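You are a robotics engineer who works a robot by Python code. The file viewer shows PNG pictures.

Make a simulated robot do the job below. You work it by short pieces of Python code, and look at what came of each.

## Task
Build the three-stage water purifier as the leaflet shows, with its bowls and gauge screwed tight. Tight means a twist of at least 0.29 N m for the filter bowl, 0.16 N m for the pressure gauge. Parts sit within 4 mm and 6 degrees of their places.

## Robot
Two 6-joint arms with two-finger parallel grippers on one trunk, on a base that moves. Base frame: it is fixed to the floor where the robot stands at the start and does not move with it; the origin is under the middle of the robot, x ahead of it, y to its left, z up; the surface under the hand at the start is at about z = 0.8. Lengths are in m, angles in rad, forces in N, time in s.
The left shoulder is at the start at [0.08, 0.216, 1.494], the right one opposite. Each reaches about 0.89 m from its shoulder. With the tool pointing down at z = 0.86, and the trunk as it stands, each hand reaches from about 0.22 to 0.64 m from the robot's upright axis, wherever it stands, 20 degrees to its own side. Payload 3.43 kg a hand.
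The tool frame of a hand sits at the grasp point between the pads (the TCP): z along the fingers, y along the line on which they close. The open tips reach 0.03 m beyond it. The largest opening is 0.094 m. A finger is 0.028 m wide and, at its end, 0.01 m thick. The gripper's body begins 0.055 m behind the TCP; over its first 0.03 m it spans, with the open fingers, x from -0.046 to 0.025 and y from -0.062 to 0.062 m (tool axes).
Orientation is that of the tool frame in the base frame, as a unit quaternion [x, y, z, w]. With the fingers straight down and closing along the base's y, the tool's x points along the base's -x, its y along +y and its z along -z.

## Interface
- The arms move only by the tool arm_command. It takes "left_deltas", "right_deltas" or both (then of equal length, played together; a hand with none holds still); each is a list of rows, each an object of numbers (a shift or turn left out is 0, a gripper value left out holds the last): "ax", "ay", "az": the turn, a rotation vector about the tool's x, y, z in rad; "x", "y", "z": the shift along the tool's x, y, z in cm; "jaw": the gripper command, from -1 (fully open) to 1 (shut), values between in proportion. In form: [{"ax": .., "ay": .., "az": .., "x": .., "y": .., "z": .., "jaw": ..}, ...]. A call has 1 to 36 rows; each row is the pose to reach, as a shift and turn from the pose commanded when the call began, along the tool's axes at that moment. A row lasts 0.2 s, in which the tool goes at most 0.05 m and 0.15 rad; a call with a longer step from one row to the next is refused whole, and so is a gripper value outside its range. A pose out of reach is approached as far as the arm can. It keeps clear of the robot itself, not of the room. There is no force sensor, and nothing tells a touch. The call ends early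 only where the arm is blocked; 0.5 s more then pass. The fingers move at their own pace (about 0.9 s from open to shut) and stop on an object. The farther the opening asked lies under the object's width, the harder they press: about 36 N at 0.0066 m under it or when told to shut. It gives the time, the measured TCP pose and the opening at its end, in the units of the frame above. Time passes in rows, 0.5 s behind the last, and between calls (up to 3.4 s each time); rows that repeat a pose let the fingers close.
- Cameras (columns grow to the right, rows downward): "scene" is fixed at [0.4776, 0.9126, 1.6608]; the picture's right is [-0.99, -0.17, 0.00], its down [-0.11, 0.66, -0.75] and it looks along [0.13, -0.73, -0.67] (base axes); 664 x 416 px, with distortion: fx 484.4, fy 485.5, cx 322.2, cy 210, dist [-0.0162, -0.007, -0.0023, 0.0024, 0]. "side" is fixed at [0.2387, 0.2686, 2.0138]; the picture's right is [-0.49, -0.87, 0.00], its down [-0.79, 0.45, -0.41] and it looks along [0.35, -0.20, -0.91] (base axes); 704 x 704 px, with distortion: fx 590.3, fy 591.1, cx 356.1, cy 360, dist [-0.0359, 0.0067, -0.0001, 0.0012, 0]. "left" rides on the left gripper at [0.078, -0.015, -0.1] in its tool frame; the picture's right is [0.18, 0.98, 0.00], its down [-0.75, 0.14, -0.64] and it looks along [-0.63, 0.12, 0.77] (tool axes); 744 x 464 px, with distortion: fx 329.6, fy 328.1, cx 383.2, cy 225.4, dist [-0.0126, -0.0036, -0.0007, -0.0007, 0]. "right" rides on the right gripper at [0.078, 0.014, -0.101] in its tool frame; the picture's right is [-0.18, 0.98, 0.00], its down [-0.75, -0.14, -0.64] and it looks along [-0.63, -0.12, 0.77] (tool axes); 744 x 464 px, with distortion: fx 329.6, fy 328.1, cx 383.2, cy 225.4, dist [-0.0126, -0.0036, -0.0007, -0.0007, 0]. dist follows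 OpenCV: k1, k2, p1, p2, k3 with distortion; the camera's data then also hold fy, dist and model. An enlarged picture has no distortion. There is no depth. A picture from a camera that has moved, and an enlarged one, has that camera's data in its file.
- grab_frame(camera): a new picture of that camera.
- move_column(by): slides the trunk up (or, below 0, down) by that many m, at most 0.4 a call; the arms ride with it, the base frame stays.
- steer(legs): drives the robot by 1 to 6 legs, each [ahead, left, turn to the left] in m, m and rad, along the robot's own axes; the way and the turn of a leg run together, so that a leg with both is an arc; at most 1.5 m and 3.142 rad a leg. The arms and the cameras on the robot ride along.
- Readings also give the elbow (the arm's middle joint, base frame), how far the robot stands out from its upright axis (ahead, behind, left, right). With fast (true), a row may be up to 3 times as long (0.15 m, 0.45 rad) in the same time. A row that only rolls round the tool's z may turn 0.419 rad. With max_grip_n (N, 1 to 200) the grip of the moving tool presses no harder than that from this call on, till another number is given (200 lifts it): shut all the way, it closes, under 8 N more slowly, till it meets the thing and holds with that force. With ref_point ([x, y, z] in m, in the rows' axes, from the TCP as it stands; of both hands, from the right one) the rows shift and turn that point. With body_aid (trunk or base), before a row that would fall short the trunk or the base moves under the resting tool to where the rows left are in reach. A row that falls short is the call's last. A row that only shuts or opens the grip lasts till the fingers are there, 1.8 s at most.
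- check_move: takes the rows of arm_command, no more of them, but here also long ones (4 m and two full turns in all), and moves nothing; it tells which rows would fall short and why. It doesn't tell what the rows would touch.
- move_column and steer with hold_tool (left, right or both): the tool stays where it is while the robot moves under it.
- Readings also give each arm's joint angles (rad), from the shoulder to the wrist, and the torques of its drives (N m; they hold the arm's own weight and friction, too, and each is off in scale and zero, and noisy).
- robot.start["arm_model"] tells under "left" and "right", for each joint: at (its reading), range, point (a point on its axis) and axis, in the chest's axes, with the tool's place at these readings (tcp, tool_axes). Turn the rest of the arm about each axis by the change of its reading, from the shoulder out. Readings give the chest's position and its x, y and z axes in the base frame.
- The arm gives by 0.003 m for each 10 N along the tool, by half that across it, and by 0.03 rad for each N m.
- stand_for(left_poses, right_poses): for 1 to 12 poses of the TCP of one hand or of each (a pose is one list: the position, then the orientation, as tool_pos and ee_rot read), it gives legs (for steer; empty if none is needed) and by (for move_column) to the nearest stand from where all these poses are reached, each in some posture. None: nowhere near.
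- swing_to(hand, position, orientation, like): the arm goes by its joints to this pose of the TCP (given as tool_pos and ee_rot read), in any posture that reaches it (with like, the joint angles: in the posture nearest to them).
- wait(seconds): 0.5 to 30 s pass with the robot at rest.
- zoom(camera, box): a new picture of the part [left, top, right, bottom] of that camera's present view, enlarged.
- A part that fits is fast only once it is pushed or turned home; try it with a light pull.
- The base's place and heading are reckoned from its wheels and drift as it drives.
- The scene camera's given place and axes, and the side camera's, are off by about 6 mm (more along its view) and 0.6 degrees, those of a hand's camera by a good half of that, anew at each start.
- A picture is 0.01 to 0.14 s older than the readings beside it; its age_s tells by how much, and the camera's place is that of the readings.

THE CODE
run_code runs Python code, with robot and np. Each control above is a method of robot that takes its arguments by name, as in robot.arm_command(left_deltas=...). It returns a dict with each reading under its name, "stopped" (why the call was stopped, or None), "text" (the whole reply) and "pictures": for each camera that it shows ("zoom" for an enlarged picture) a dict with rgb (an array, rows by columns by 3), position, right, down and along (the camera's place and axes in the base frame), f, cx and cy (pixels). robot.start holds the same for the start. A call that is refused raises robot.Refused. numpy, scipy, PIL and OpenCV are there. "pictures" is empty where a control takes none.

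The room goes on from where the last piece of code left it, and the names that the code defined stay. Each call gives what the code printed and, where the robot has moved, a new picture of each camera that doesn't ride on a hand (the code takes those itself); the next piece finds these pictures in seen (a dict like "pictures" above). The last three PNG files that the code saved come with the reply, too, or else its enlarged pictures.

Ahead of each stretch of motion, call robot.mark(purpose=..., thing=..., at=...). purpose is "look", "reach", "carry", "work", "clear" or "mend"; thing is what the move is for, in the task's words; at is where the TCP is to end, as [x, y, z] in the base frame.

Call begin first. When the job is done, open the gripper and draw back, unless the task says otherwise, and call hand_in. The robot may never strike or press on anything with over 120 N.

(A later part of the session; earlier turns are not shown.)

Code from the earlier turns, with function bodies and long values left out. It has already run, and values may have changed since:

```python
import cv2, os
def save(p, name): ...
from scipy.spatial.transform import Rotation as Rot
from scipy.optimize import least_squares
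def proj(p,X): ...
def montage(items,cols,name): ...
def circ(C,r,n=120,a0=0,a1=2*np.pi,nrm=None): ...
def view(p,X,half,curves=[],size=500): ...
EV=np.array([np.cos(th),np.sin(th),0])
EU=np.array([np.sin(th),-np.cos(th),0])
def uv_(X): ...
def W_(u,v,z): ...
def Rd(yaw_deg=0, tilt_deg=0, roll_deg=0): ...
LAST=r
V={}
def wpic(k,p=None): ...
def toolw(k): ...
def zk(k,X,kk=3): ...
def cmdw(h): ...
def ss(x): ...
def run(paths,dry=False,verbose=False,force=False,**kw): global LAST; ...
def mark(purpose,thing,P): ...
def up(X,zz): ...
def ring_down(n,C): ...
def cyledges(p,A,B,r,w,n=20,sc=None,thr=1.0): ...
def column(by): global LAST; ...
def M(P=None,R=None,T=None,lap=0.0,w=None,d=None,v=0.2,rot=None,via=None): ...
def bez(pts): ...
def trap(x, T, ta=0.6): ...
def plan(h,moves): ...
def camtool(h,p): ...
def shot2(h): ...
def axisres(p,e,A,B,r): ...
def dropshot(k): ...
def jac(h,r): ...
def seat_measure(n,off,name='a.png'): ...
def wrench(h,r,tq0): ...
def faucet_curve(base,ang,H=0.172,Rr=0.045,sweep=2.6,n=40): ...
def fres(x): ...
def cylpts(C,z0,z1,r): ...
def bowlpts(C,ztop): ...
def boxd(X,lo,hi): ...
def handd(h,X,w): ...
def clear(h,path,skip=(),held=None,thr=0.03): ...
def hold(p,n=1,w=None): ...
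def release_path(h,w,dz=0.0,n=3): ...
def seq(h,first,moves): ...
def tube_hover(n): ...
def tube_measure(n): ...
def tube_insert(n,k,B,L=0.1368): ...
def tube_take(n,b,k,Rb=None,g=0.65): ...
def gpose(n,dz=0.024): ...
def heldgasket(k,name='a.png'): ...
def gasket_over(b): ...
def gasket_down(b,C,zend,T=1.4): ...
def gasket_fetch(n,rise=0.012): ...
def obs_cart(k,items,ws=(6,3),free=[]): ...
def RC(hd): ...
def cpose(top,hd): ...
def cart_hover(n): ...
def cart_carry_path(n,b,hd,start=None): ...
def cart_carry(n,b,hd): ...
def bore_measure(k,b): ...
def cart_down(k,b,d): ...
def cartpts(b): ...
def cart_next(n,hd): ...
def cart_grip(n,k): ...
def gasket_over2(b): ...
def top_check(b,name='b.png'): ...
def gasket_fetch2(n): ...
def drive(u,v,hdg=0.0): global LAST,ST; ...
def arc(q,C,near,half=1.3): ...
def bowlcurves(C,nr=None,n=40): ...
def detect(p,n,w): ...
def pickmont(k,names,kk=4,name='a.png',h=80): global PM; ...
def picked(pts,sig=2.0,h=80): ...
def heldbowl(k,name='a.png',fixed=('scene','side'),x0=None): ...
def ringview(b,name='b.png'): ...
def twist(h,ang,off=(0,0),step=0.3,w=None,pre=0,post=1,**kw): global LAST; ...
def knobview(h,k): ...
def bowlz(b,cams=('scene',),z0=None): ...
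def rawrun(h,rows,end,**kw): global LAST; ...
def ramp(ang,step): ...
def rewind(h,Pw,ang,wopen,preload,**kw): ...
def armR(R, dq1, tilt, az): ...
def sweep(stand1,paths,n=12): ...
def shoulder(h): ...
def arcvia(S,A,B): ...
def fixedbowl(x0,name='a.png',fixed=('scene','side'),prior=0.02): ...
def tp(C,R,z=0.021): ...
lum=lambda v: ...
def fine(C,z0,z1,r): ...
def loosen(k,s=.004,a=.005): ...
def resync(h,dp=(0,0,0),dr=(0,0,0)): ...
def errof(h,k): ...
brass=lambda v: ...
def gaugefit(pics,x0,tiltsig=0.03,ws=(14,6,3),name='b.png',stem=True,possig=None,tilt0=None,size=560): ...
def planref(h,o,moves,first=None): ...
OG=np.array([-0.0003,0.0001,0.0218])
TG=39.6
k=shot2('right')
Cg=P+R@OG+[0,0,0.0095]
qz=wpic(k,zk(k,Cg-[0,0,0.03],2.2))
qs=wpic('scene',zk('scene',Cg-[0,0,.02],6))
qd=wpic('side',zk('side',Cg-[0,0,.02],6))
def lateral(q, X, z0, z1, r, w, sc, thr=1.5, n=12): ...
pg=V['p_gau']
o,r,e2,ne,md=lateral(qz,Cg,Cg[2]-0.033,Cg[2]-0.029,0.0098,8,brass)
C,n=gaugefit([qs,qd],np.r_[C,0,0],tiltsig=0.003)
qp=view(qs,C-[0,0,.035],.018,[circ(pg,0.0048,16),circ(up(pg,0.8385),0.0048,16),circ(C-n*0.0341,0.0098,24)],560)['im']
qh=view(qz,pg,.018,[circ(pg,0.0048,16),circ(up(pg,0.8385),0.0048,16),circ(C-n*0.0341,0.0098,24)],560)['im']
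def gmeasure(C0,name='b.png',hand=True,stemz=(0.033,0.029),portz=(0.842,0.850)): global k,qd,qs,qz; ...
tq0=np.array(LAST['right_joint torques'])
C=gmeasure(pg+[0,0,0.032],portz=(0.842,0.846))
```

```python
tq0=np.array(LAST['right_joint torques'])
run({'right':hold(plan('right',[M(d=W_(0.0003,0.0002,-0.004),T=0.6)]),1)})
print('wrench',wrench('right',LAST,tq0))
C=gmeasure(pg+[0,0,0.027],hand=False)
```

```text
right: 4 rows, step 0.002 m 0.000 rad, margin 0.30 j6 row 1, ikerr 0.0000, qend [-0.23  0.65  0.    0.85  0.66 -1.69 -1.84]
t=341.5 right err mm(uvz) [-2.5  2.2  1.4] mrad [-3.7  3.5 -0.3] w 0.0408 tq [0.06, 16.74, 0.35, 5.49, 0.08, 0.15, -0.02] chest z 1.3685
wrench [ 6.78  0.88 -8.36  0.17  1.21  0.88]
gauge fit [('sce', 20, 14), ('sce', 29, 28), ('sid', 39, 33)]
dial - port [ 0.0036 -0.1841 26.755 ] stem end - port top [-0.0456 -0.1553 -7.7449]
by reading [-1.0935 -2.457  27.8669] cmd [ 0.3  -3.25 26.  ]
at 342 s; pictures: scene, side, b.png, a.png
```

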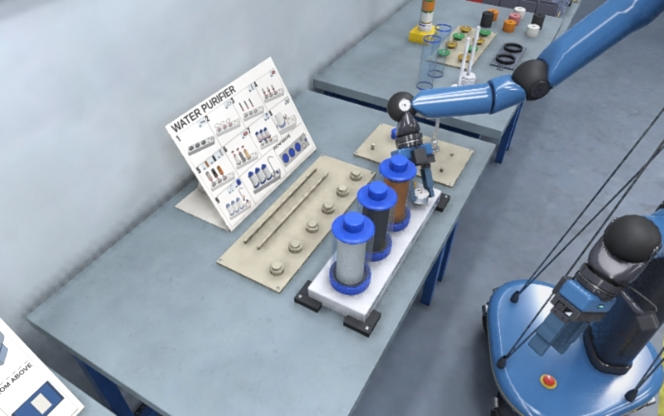

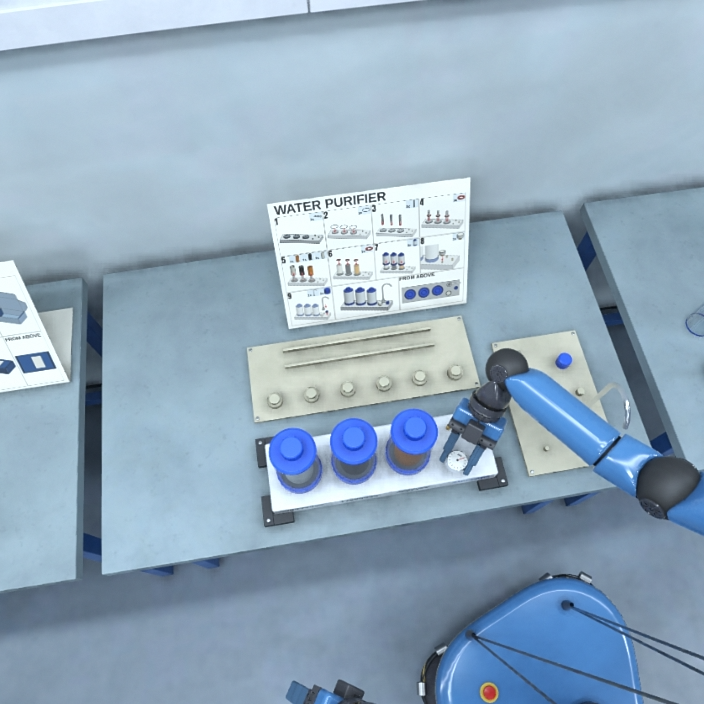

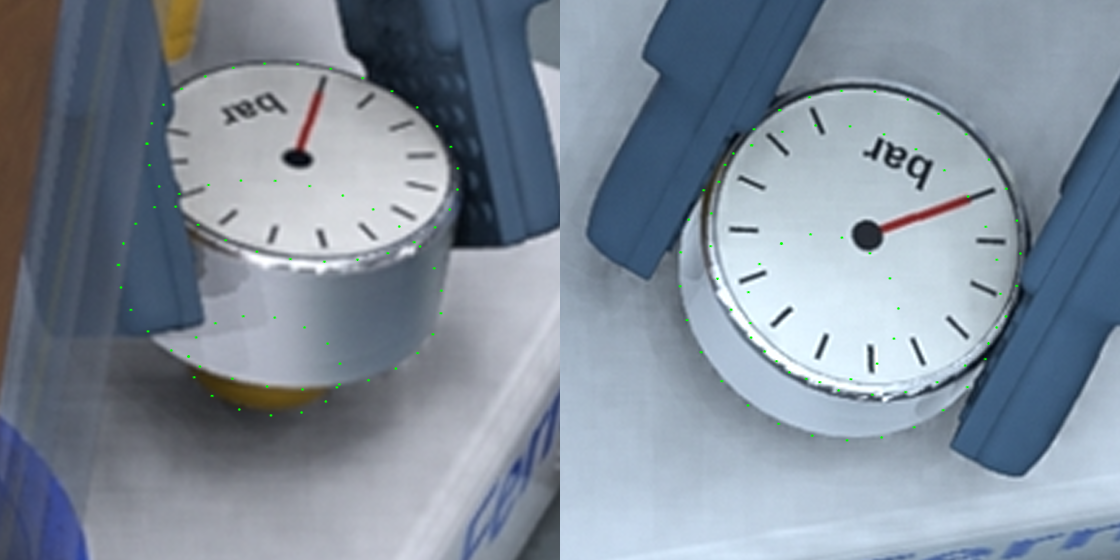

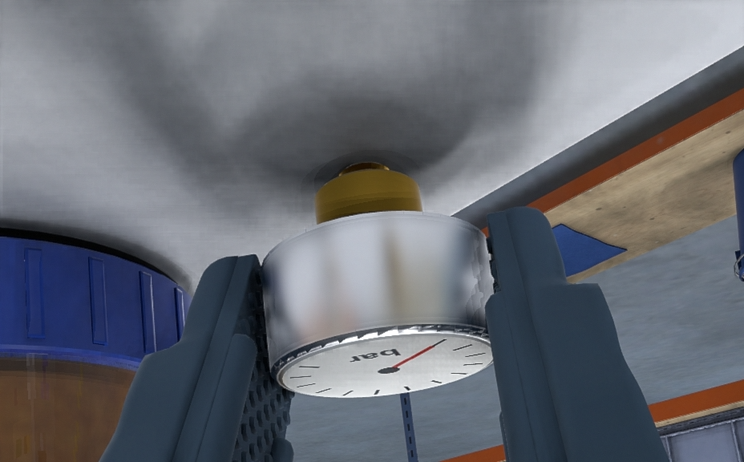

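```python
GOFF={140:W_(0.0003,-0.0032,0.0015),-8:W_(0.0002,0.0002,0.0)}
def goff(y): f=(y+8)/148; return GOFF[140]*f+GOFF[-8]*(1-f)
def gpose(y,zd,w,o=None):
    # zd: wanted dial height above the port's top
    R=Rd(y,TG); return (pg+[0,0,zd-0.0095]+goff(y)-R@(OG if o is None else o),R,w)
def garc(y0,y1,z0,z1,w,step=0.146):
    ang=abs(np.radians(y1-y0))
    for n in range(2,40):
        s=np.array([trap(i/n,n*0.2) if n*0.2>1.2 else ss(i/n) for i in range(n+1)])
        if np.diff(s).max()*ang<step: break
    return [gpose(y0+(y1-y0)*x,z0+(z1-z0)*x,w) for x in s[1:]]
def needle(q,C):
    a=np.radians(np.arange(0,360,0.5)); sc=0
    for r in(0.006,0.008,0.010,0.012):
        uv=proj(q,C+np.outer(np.cos(a)*r,EU)+np.outer(np.sin(a)*r,EV)).astype(np.float32)
        v=cv2.remap(q['rgb'].astype(np.float32),uv[None,:,0],uv[None,:,1],cv2.INTER_LINEAR)[0]; sc=sc+v[:,0]-(v[:,1]+v[:,2])/2
    sc=np.convolve(np.r_[sc[-6:],sc,sc[:6]],np.ones(13)/13,'valid'); return np.degrees(a[sc.argmax()])
N0=needle(qd,C); print('needle',N0,needle(qs,C))
pr=garc(140,-8,0.0245,0.0240,0.0)
print(uv_(pr[0][0]-cmdw('right')[0])*1000); clear('right',pr,thr=0.03)
mark('work','pressure gauge',pr[-1][0])
run({'right':pr},max_grip_n=14)
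C=gmeasure(pg+[0,0,0.026],hand=False); print('needle',needle(qd,C),needle(qs,C))
```

```text
needle 14.0 14.500000000000002
[ 0.134  -0.0463 -0.0096]
clear right manifold/tip 12mm@21; M3/body 15mm@21; manifold/finger 26mm@21
right: 21 rows, step 0.002 m 0.144 rad, margin 0.32 j6 row 1, ikerr 0.0000, qend [-0.74  0.35  0.    1.34 -0.65 -1.45  1.24]
t=346.0 right err mm(uvz) [-1.5  1.7  2.9] mrad [-8.4 -5.4 -0.6] w 0.0408 tq [-0.63, 13.08, 0.26, 5.56, 0.49, 0.97, 0.06] chest z 1.3684
gauge fit [('sce', 19, 18), ('sce', 8, 5), ('sid', 21, 19)]
dial - port [ 0.6922 -0.0597 25.6696] stem end - port top [ 0.6717 -0.0603 -8.8304]
by reading [-0.5089  2.7224 27.5648] cmd [ 0.2  0.2 24. ]
needle 220.5 75.5
at 346 s; pictures: scene, side, b.png, a.png
```

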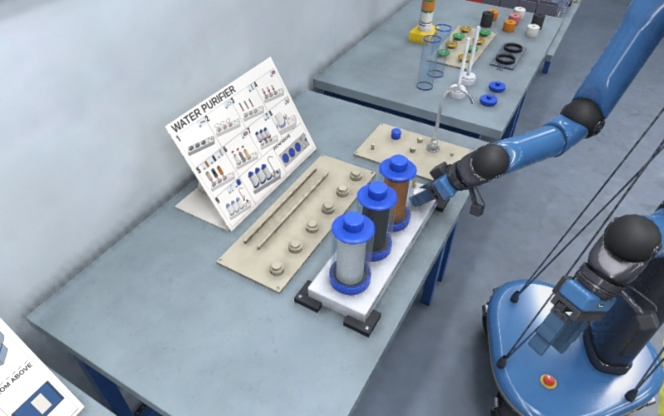

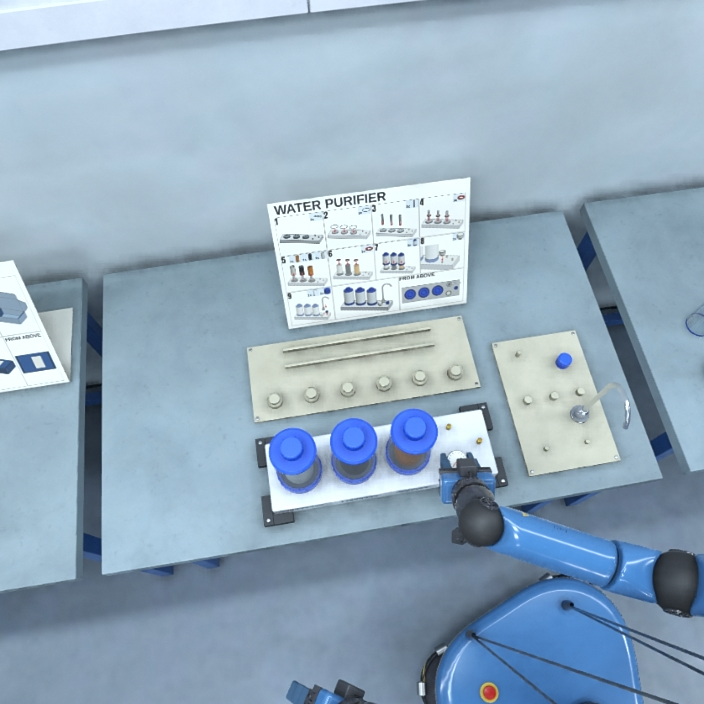

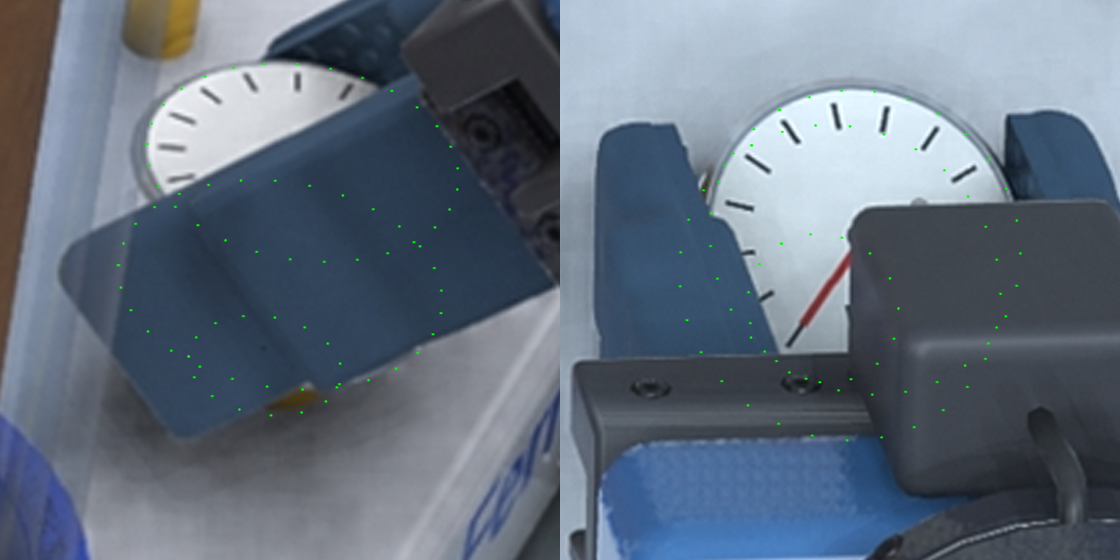

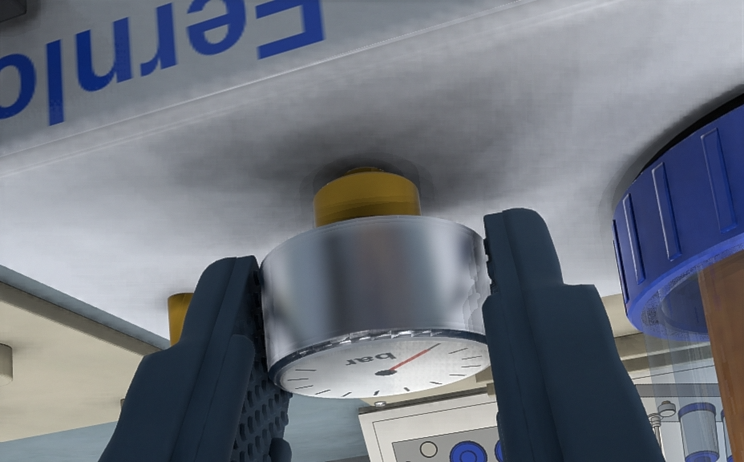

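```python
P,R=cmdw('right')
pr=[(P,R,0.053)]+garc(-8,140,0.0250,0.0260,0.053)
clear('right',pr,thr=0.03)
run({'right':pr})
C=gmeasure(pg+[0,0,0.026],hand=False); print('needle',needle(qd,C),needle(qs,C))
```

```text
clear right manifold/tip 12mm@1; M3/finger 12mm@1; M3/tip 13mm@4; M3/body 15mm@1; ports/finger 21mm@11; manifold/finger 26mm@1; ports/tip 26mm@11; M3/mount 27mm@1
right: 22 rows, step 0.002 m 0.144 rad, margin 0.31 j6 row 22, ikerr 0.0000, qend [-0.23  0.65  0.    0.85  0.66 -1.69 -1.84]
t=351.3 right err mm(uvz) [-2.7  2.6 -0.8] mrad [-2.1 -0.   1.5] w 0.0527 tq [-0.46, 18.31, 0.27, 7.08, 0.64, -0.22, 0.03] chest z 1.3663
gauge fit [('sce', 31, 28), ('sce', 30, 29), ('sid', 40, 31)]
dial - port [ 0.2579 -0.1215 25.9951] stem end - port top [-0.5869 -0.3532 -8.4938]
by reading [-1.8405 -1.4796 26.621 ] cmd [ 0.3 -3.2 27.5]
needle 222.0 221.5
at 351 s; pictures: scene, side, b.png, a.png
```

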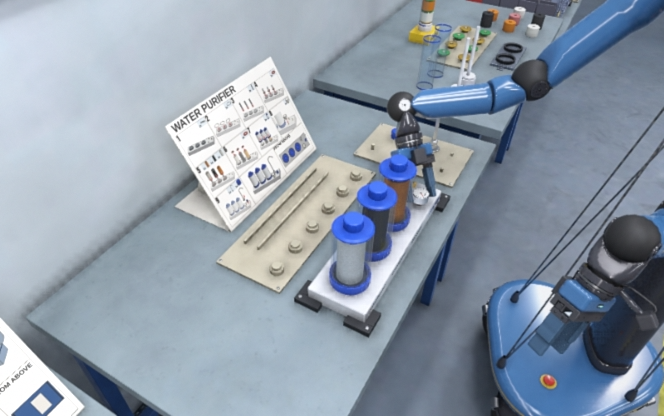

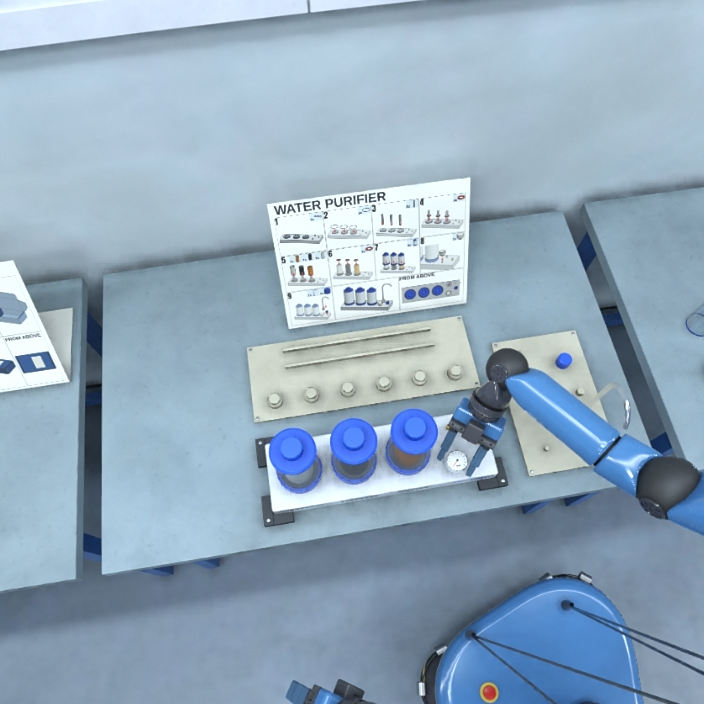

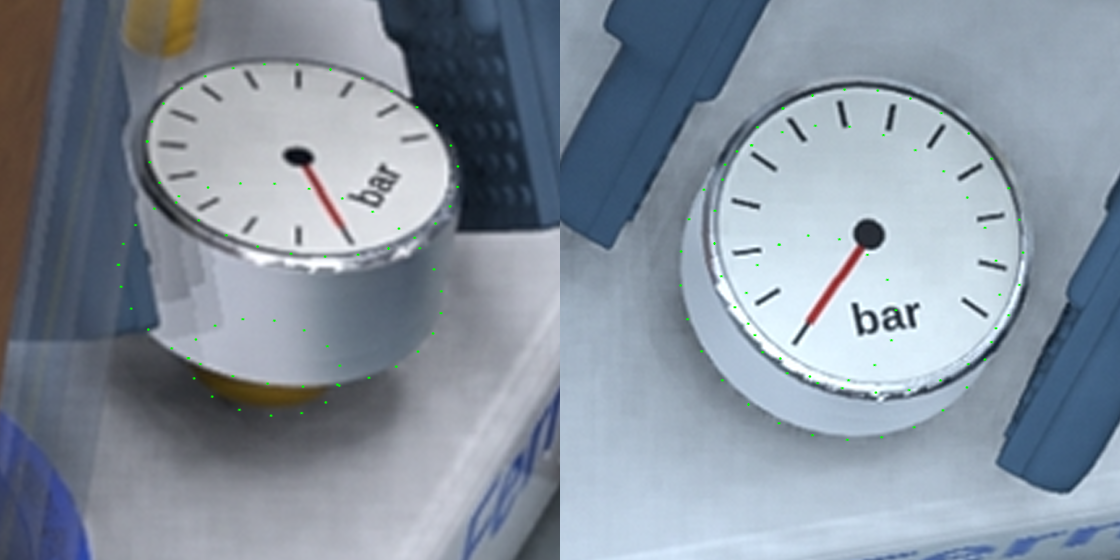

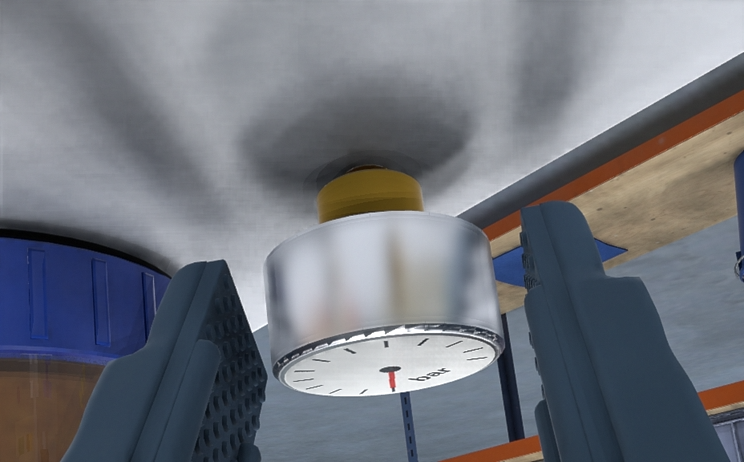

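```python
def handneedle():
    global k
    k=shot2('right'); loosen(k); P,R=toolw(k); Cg=P+R@OG+[0,0,0.0095]; return zk(k,Cg-[0,0,0.02],3)['rgb']
def gstroke(z0,z1,y1=-8):
    P,R=cmdw('right'); run({'right':[(P,R,0.0)]}); a=handneedle()
    run({'right':garc(140,y1,z0,z1,0.0)}); b=handneedle(); montage([a,b],2,'a.png')
gstroke(0.0258,0.0242)
```

```text
right: 1 rows, step 0.000 m 0.000 rad, margin 0.30 j6 row 1, ikerr 0.0000, qend [-0.23  0.65  0.    0.86  0.67 -1.7  -1.83]
t=352.9 right err mm(uvz) [-2.4  1.9 -1.2] mrad [-2.   1.4 -0.8] w 0.0412 tq [-0.36, 18.04, 0.31, 6.97, 0.58, -0.12, 0.03] chest z 1.3663
right: 21 rows, step 0.002 m 0.144 rad, margin 0.31 j6 row 1, ikerr 0.0000, qend [-0.74  0.35  0.    1.35 -0.65 -1.46  1.24]
t=357.4 right err mm(uvz) [-1.9  1.1  2.1] mrad [-9.6 -5.7 -9.9] w 0.0409 tq [-0.03, 13.5, 0.27, 6.04, -0.32, 0.45, -0.04] chest z 1.3683
at 357 s; pictures: scene, side, a.png
```

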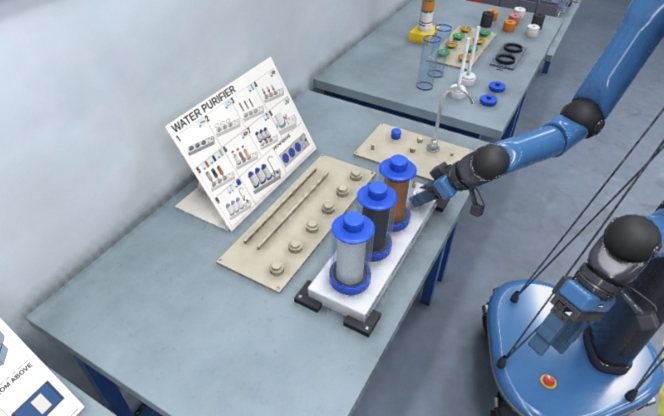

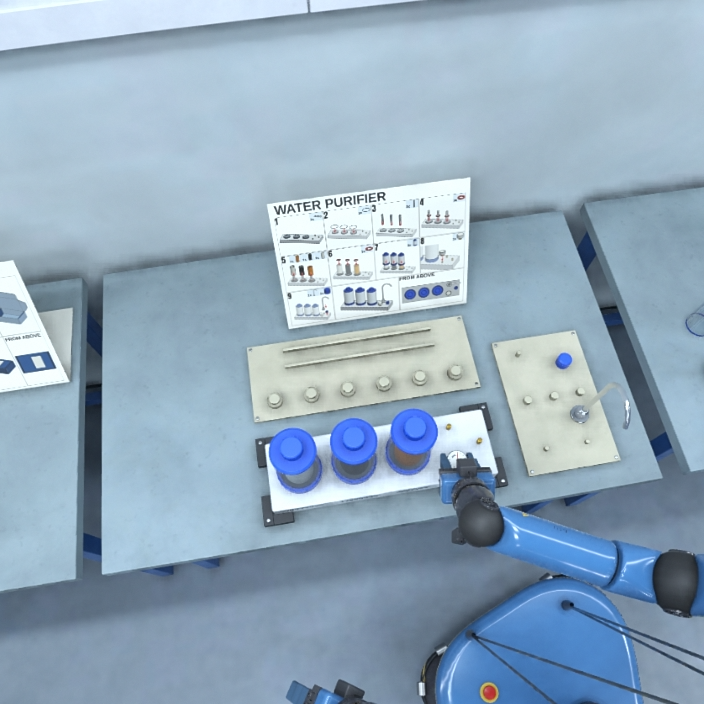

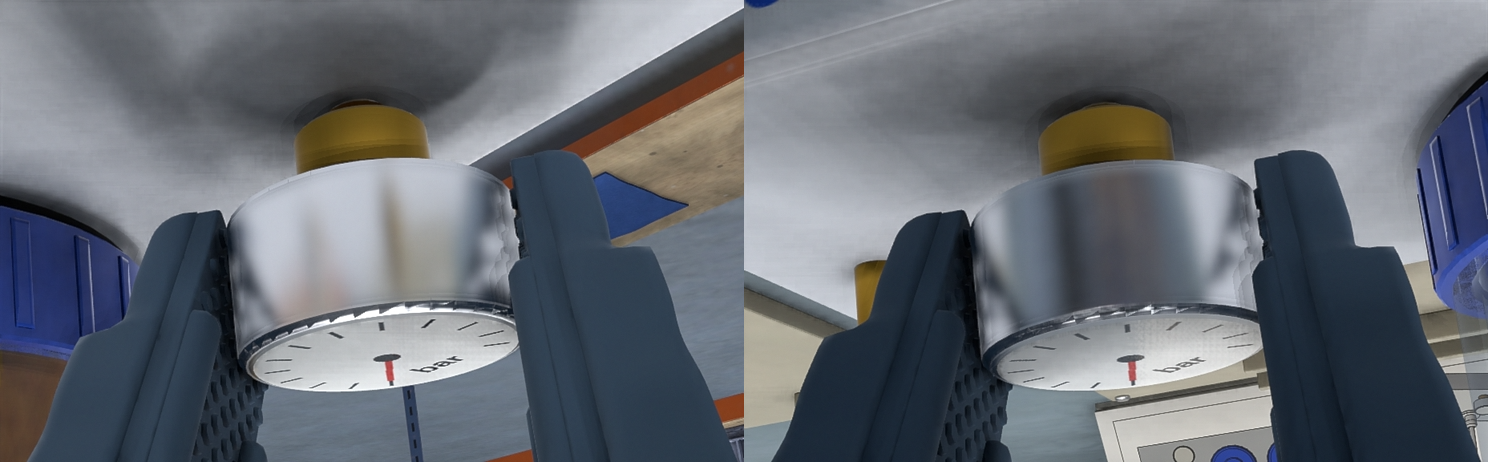

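```python
def grewind(z0,z1,y0=-8,y1=140):
    P,R=cmdw('right'); run({'right':[(P,R,0.053)]+garc(y0,y1,z0,z1,0.053)})
    C=gmeasure(pg+[0,0,z1],hand=False); print('needle',needle(qd,C),needle(qs,C)); return C
C=grewind(0.0244,0.0252)
if (C-pg)[2]<0.0258: gstroke(0.0250,0.0236)
```

```text
right: 22 rows, step 0.002 m 0.144 rad, margin 0.31 j6 row 22, ikerr 0.0000, qend [-0.23  0.65  0.    0.84  0.66 -1.69 -1.84]
t=362.7 right err mm(uvz) [-2.9  1.3 -1.4] mrad [-4.   2.2 -2.2] w 0.0531 tq [-0.42, 19.14, 0.2, 6.69, 0.58, -0.15, 0.05] chest z 1.3682
gauge fit [('sce', 29, 22), ('sce', 27, 27), ('sid', 37, 32)]
dial - port [-0.0117 -0.1253 25.6365] stem end - port top [-0.091  -0.1075 -8.8634]
by reading [-2.5126 -1.2122 25.0697] cmd [ 0.3 -3.2 26.7]
needle 72.5 75.0
right: 1 rows, step 0.000 m 0.000 rad, margin 0.31 j6 row 1, ikerr 0.0000, qend [-0.23  0.65  0.    0.84  0.66 -1.69 -1.84]
t=363.8 right err mm(uvz) [-2.9  1.3 -1.1] mrad [-4.8  3.  -0.9] w 0.0413 tq [0.01, 18.4, 0.11, 7.32, 0.64, 0.02, 0.08] chest z 1.3682
right: 21 rows, step 0.002 m 0.144 rad, margin 0.32 j6 row 1, ikerr 0.0000, qend [-0.74  0.35  0.    1.34 -0.65 -1.45  1.24]
t=368.6 right err mm(uvz) [-2.1  0.8  1.2] mrad [-6.3 -3.9 -7.5] w 0.0413 tq [-0.04, 13.92, 0.22, 6.25, -0.41, 0.43, 0.04] chest z 1.3671
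at 369 s; pictures: scene, side, b.png, a.png
```

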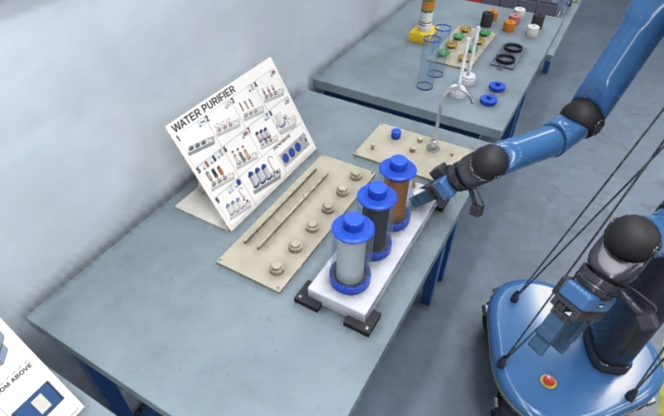

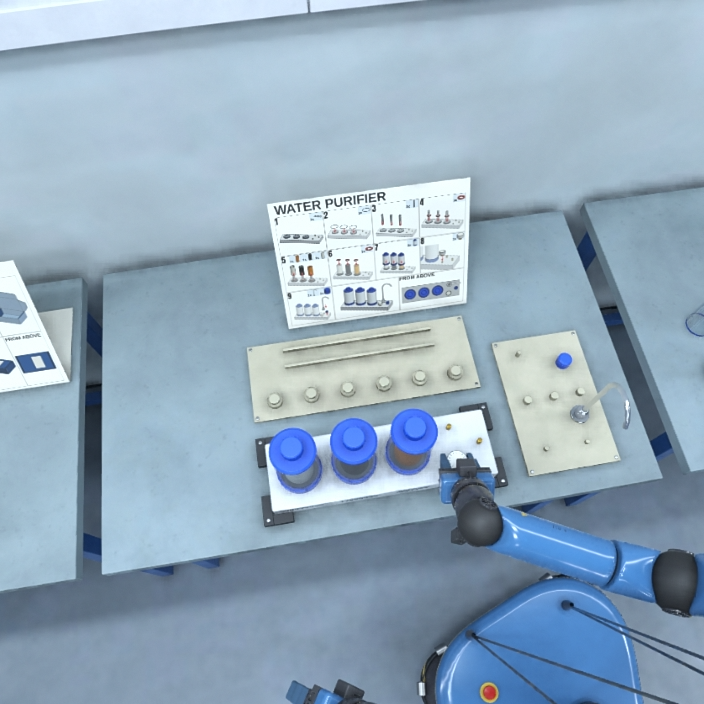

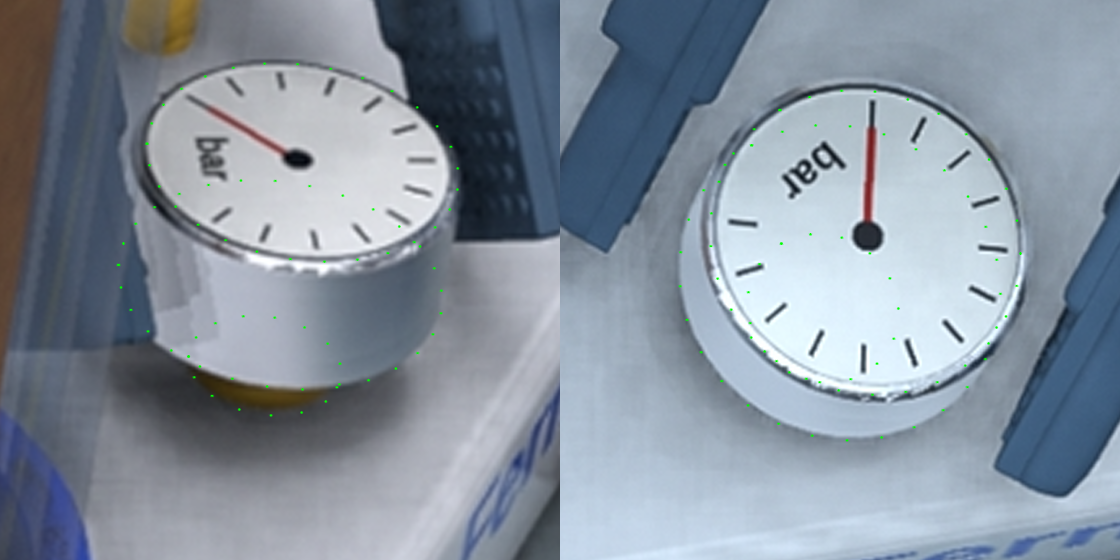

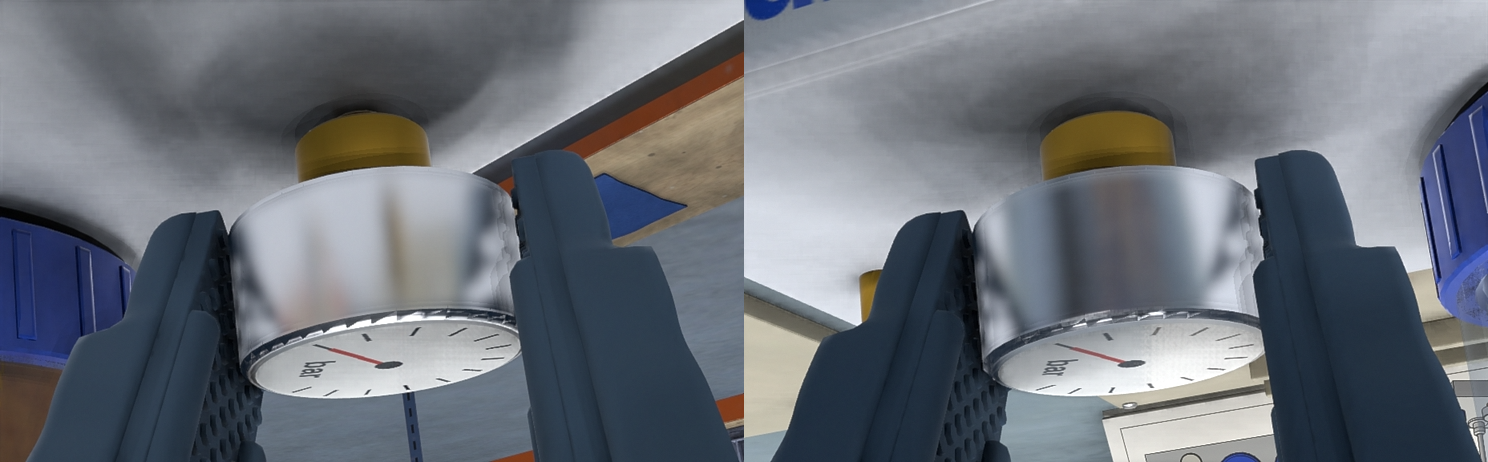

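```python
C=grewind(0.0238,0.0250)
if (C-pg)[2]<0.0254: gstroke(0.0248,0.0233)
```

```text
right: 22 rows, step 0.002 m 0.144 rad, margin 0.31 j6 row 22, ikerr 0.0000, qend [-0.23  0.65  0.    0.85  0.66 -1.7  -1.84]
t=373.5 right err mm(uvz) [-2.9  1.6  0.4] mrad [-3.6 -0.9 -2.4] w 0.0534 tq [-0.35, 18.83, 0.12, 6.63, 0.72, -0.18, 0.04] chest z 1.3675
gauge fit [('sce', 33, 27), ('sce', 29, 28), ('sid', 39, 29)]
dial - port [ 0.2788 -0.0664 24.8413] stem end - port top [-0.6167 -0.3389 -9.646 ]
by reading [-1.7063 -2.8147 25.8105] cmd [ 0.3 -3.2 26.5]
needle 289.5 288.5
right: 1 rows, step 0.000 m 0.000 rad, margin 0.31 j6 row 1, ikerr 0.0000, qend [-0.23  0.65  0.    0.85  0.66 -1.7  -1.84]
t=374.6 right err mm(uvz) [-3.   1.9  0.3] mrad [-3.9 -1.7 -0.7] w 0.0406 tq [0.18, 18.35, 0.47, 7.6, 0.71, -0.04, 0.06] chest z 1.3675
right: 21 rows, step 0.002 m 0.144 rad, margin 0.32 j6 row 1, ikerr 0.0000, qend [-0.74  0.35  0.    1.34 -0.65 -1.45  1.24]
t=379.1 right err mm(uvz) [-1.3  1.2  2.9] mrad [-7.2 -5.8 -7. ] w 0.0406 tq [-1.75, 12.4, 0.08, 5.59, 0.7, 0.57, 0.06] chest z 1.3675
at 379 s; pictures: scene, side, b.png, a.png
```

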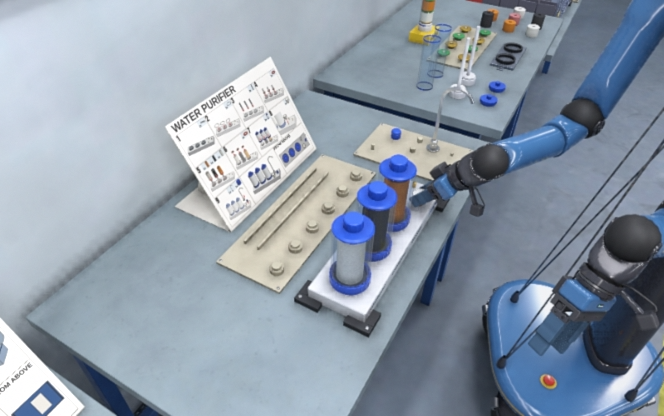

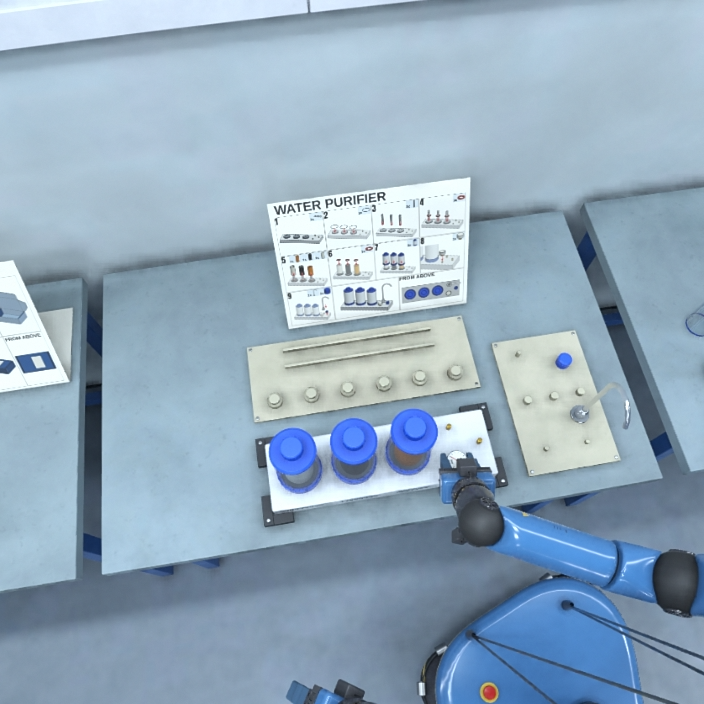

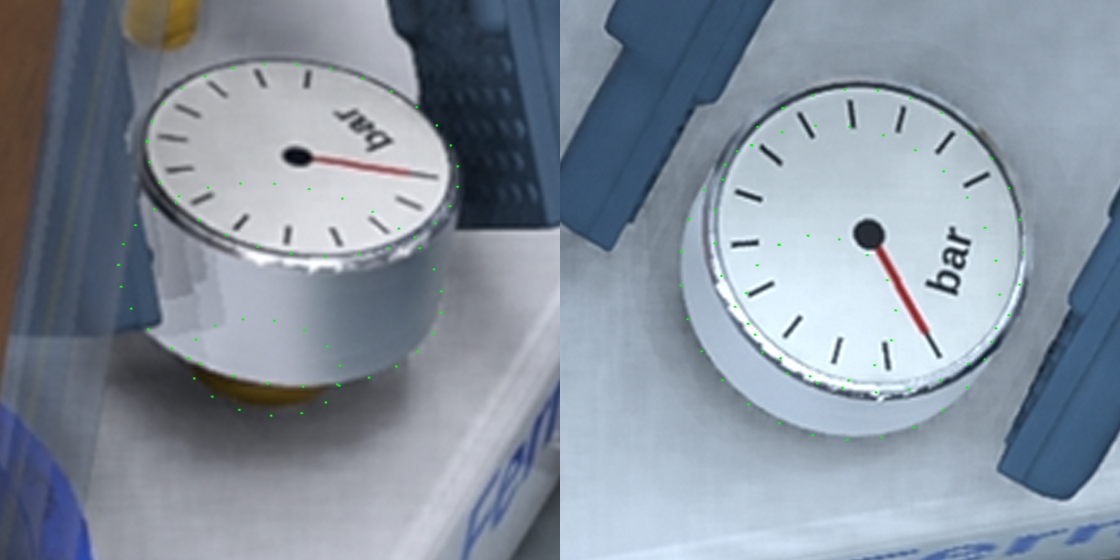

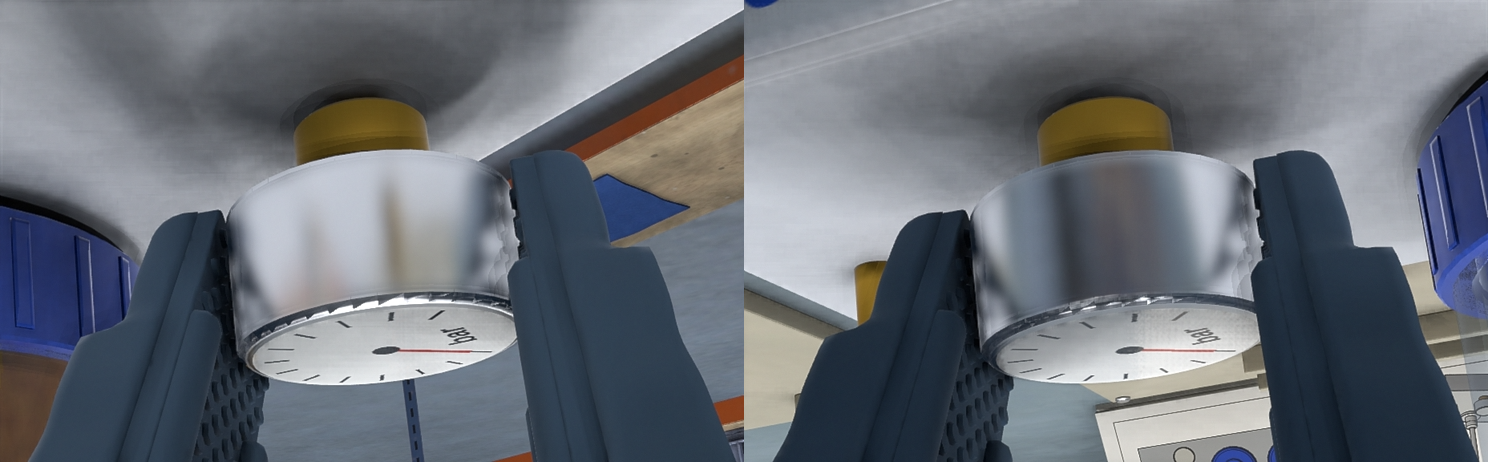

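```python
C=grewind(0.0236,0.0238,y1=143)
P,R=cmdw('right'); run({'right':[(P,R,0.0)]}); a=handneedle()
pr=garc(143,-12,0.0237,0.0232,0.0); clear('right',pr,thr=0.02)
run({'right':pr}); b=handneedle(); montage([a,b],2,'a.png')
```

```text
right: 23 rows, step 0.002 m 0.139 rad, margin 0.31 j6 row 23, ikerr 0.0000, qend [-0.24  0.7   0.    0.76  0.65 -1.69 -1.9 ]
t=384.4 right err mm(uvz) [-3.6  1.3  0.2] mrad [-6.8  4.7 -0.3] w 0.0525 tq [-0.71, 18.24, 0.34, 7.17, 0.58, -0.32, 0.08] chest z 1.3685
gauge fit [('sce', 35, 32), ('sce', 27, 26), ('sid', 35, 27)]
dial - port [ 0.2585 -0.0455 24.3186] stem end - port top [ -0.7194  -0.3718 -10.166 ]
by reading [-2.2045 -2.4089 25.6276] cmd [ 0.302  -3.2689 25.3304]
needle 134.5 135.5
right: 1 rows, step 0.000 m 0.000 rad, margin 0.31 j6 row 1, ikerr 0.0000, qend [-0.23  0.69  0.    0.77  0.65 -1.7  -1.9 ]
t=386.2 right err mm(uvz) [-2.6  0.9 -0.8] mrad [-6.7  1.6 -5.3] w 0.041 tq [-0.1, 20.51, 0.18, 7.44, 0.98, -0.11, -0.01] chest z 1.3685
clear right manifold/tip 11mm@22; M3/body 12mm@22
right: 22 rows, step 0.002 m 0.142 rad, margin 0.31 j6 row 1, ikerr 0.0000, qend [-0.75  0.38  0.    1.29 -0.67 -1.48  1.31]
t=390.8 right err mm(uvz) [-1.3  1.7  0.5] mrad [-8.8 -1.1 -5.8] w 0.041 tq [-0.45, 14.9, 0.28, 7.89, -0.25, 0.73, 0.16] chest z 1.3668
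at 391 s; pictures: scene, side, b.png, a.png
```

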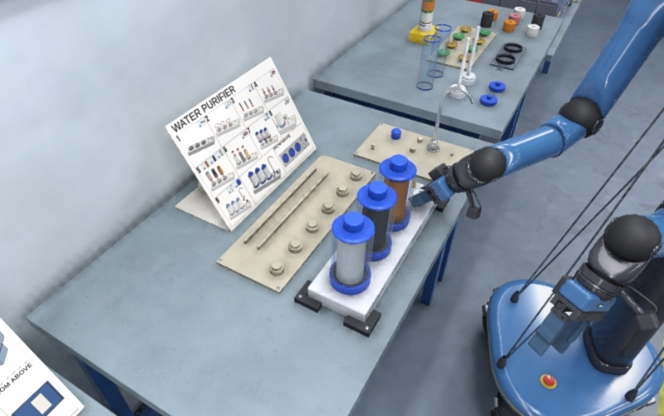

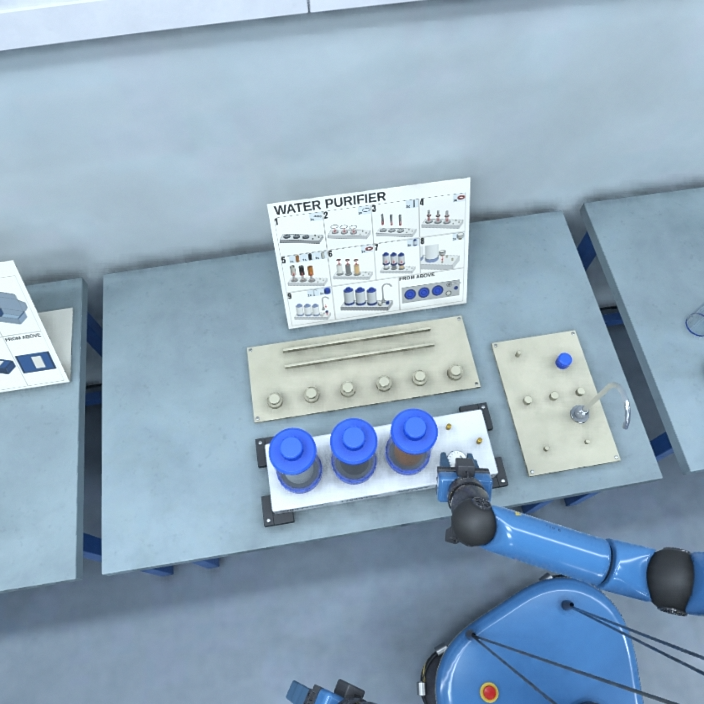

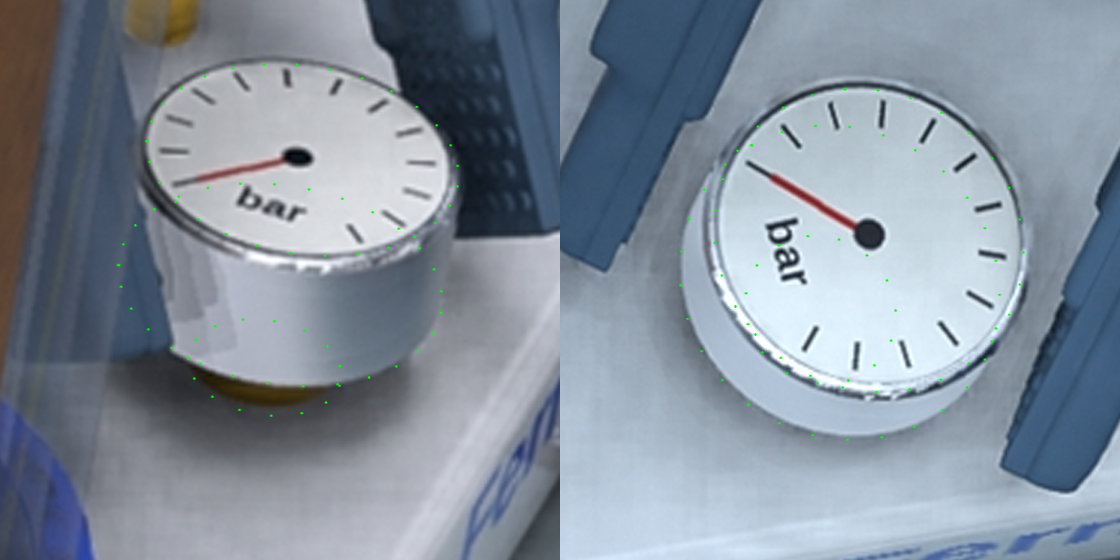

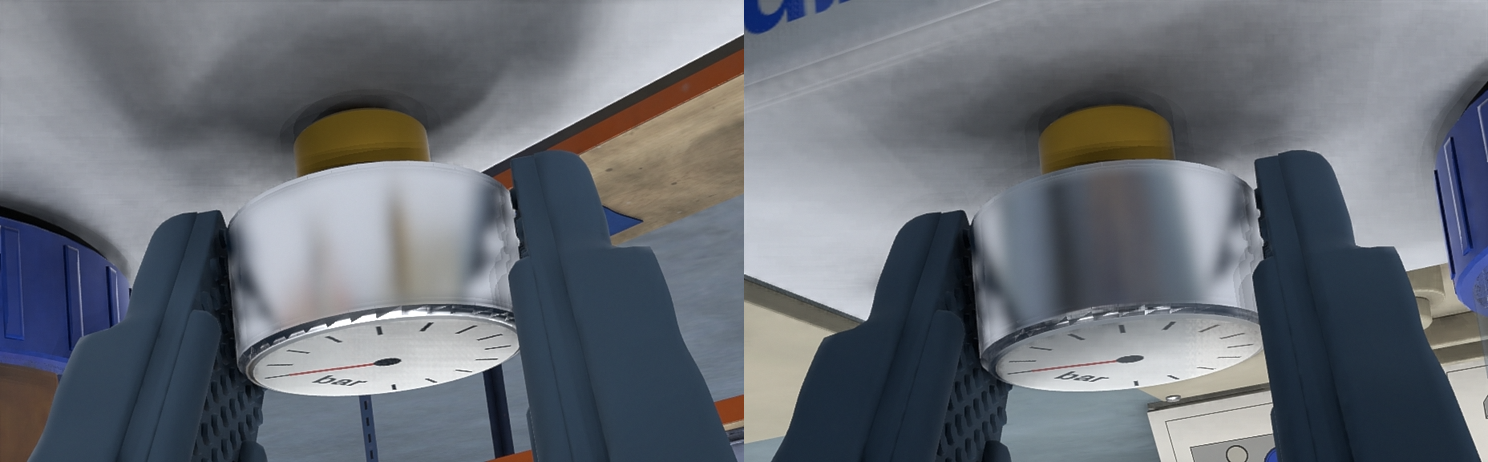

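```python
P,R=cmdw('right'); run({'right':[(P,R,0.053)]+garc(-12,48,0.0232,0.0236,0.053)})
P,R=cmdw('right'); run({'right':[(P,R,0.0)]}); a=handneedle(); tq0=np.array(LAST['right_joint torques'])
qd=wpic('side',zk('side',pg+[0,0,.02],6)); n0=needle(qd,pg+[0,0,0.0238]); v0=view(qd,pg+[0,0,.024],.03,[],500)['im']
run({'right':garc(48,13,0.0236,0.0235,0.0,step=0.1)}); b=handneedle(); montage([a,b],2,'a.png')
qd=wpic('side',zk('side',pg+[0,0,.02],6)); n1=needle(qd,pg+[0,0,0.0237]); v1=view(qd,pg+[0,0,.024],.03,[],500)['im']; montage([v0,v1],2,'b.png'); print(n0,n1)
```

```text
right: 12 rows, step 0.002 m 0.131 rad, margin 0.52 j6 row 1, ikerr 0.0000, qend [-0.49  0.12  0.    1.66 -0.01 -1.09  0.01]
t=394.1 right err mm(uvz) [-2.4  1.4  0. ] mrad [-2.3  2.4 -4. ] w 0.053 tq [-0.61, 11.43, 0.25, 7.91, -0.19, 0.73, 0.06] chest z 1.3678
right: 1 rows, step 0.000 m 0.000 rad, margin 0.90 j4 row 1, ikerr 0.0000, qend [-0.49  0.11  0.    1.66 -0.01 -1.08  0.01]
t=395.4 right err mm(uvz) [-2.1  1.4  0.3] mrad [-2.2  0.6 -4.2] w 0.041 tq [-0.82, 9.61, 0.45, 7.46, 0.1, 0.43, 0.04] chest z 1.3671
right: 10 rows, step 0.001 m 0.087 rad, margin 0.74 j6 row 10, ikerr 0.0000, qend [-0.68  0.22  0.    1.53 -0.51 -1.27  0.84]
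t=398.1 right err mm(uvz) [-1.8  0.6  0.4] mrad [-4.1 -1.4 -1.7] w 0.041 tq [-0.39, 11.05, 0.04, 6.24, -0.37, 0.37, 0.1] chest z 1.3674
346.5 312.5
at 398 s; pictures: scene, side, a.png, b.png
```

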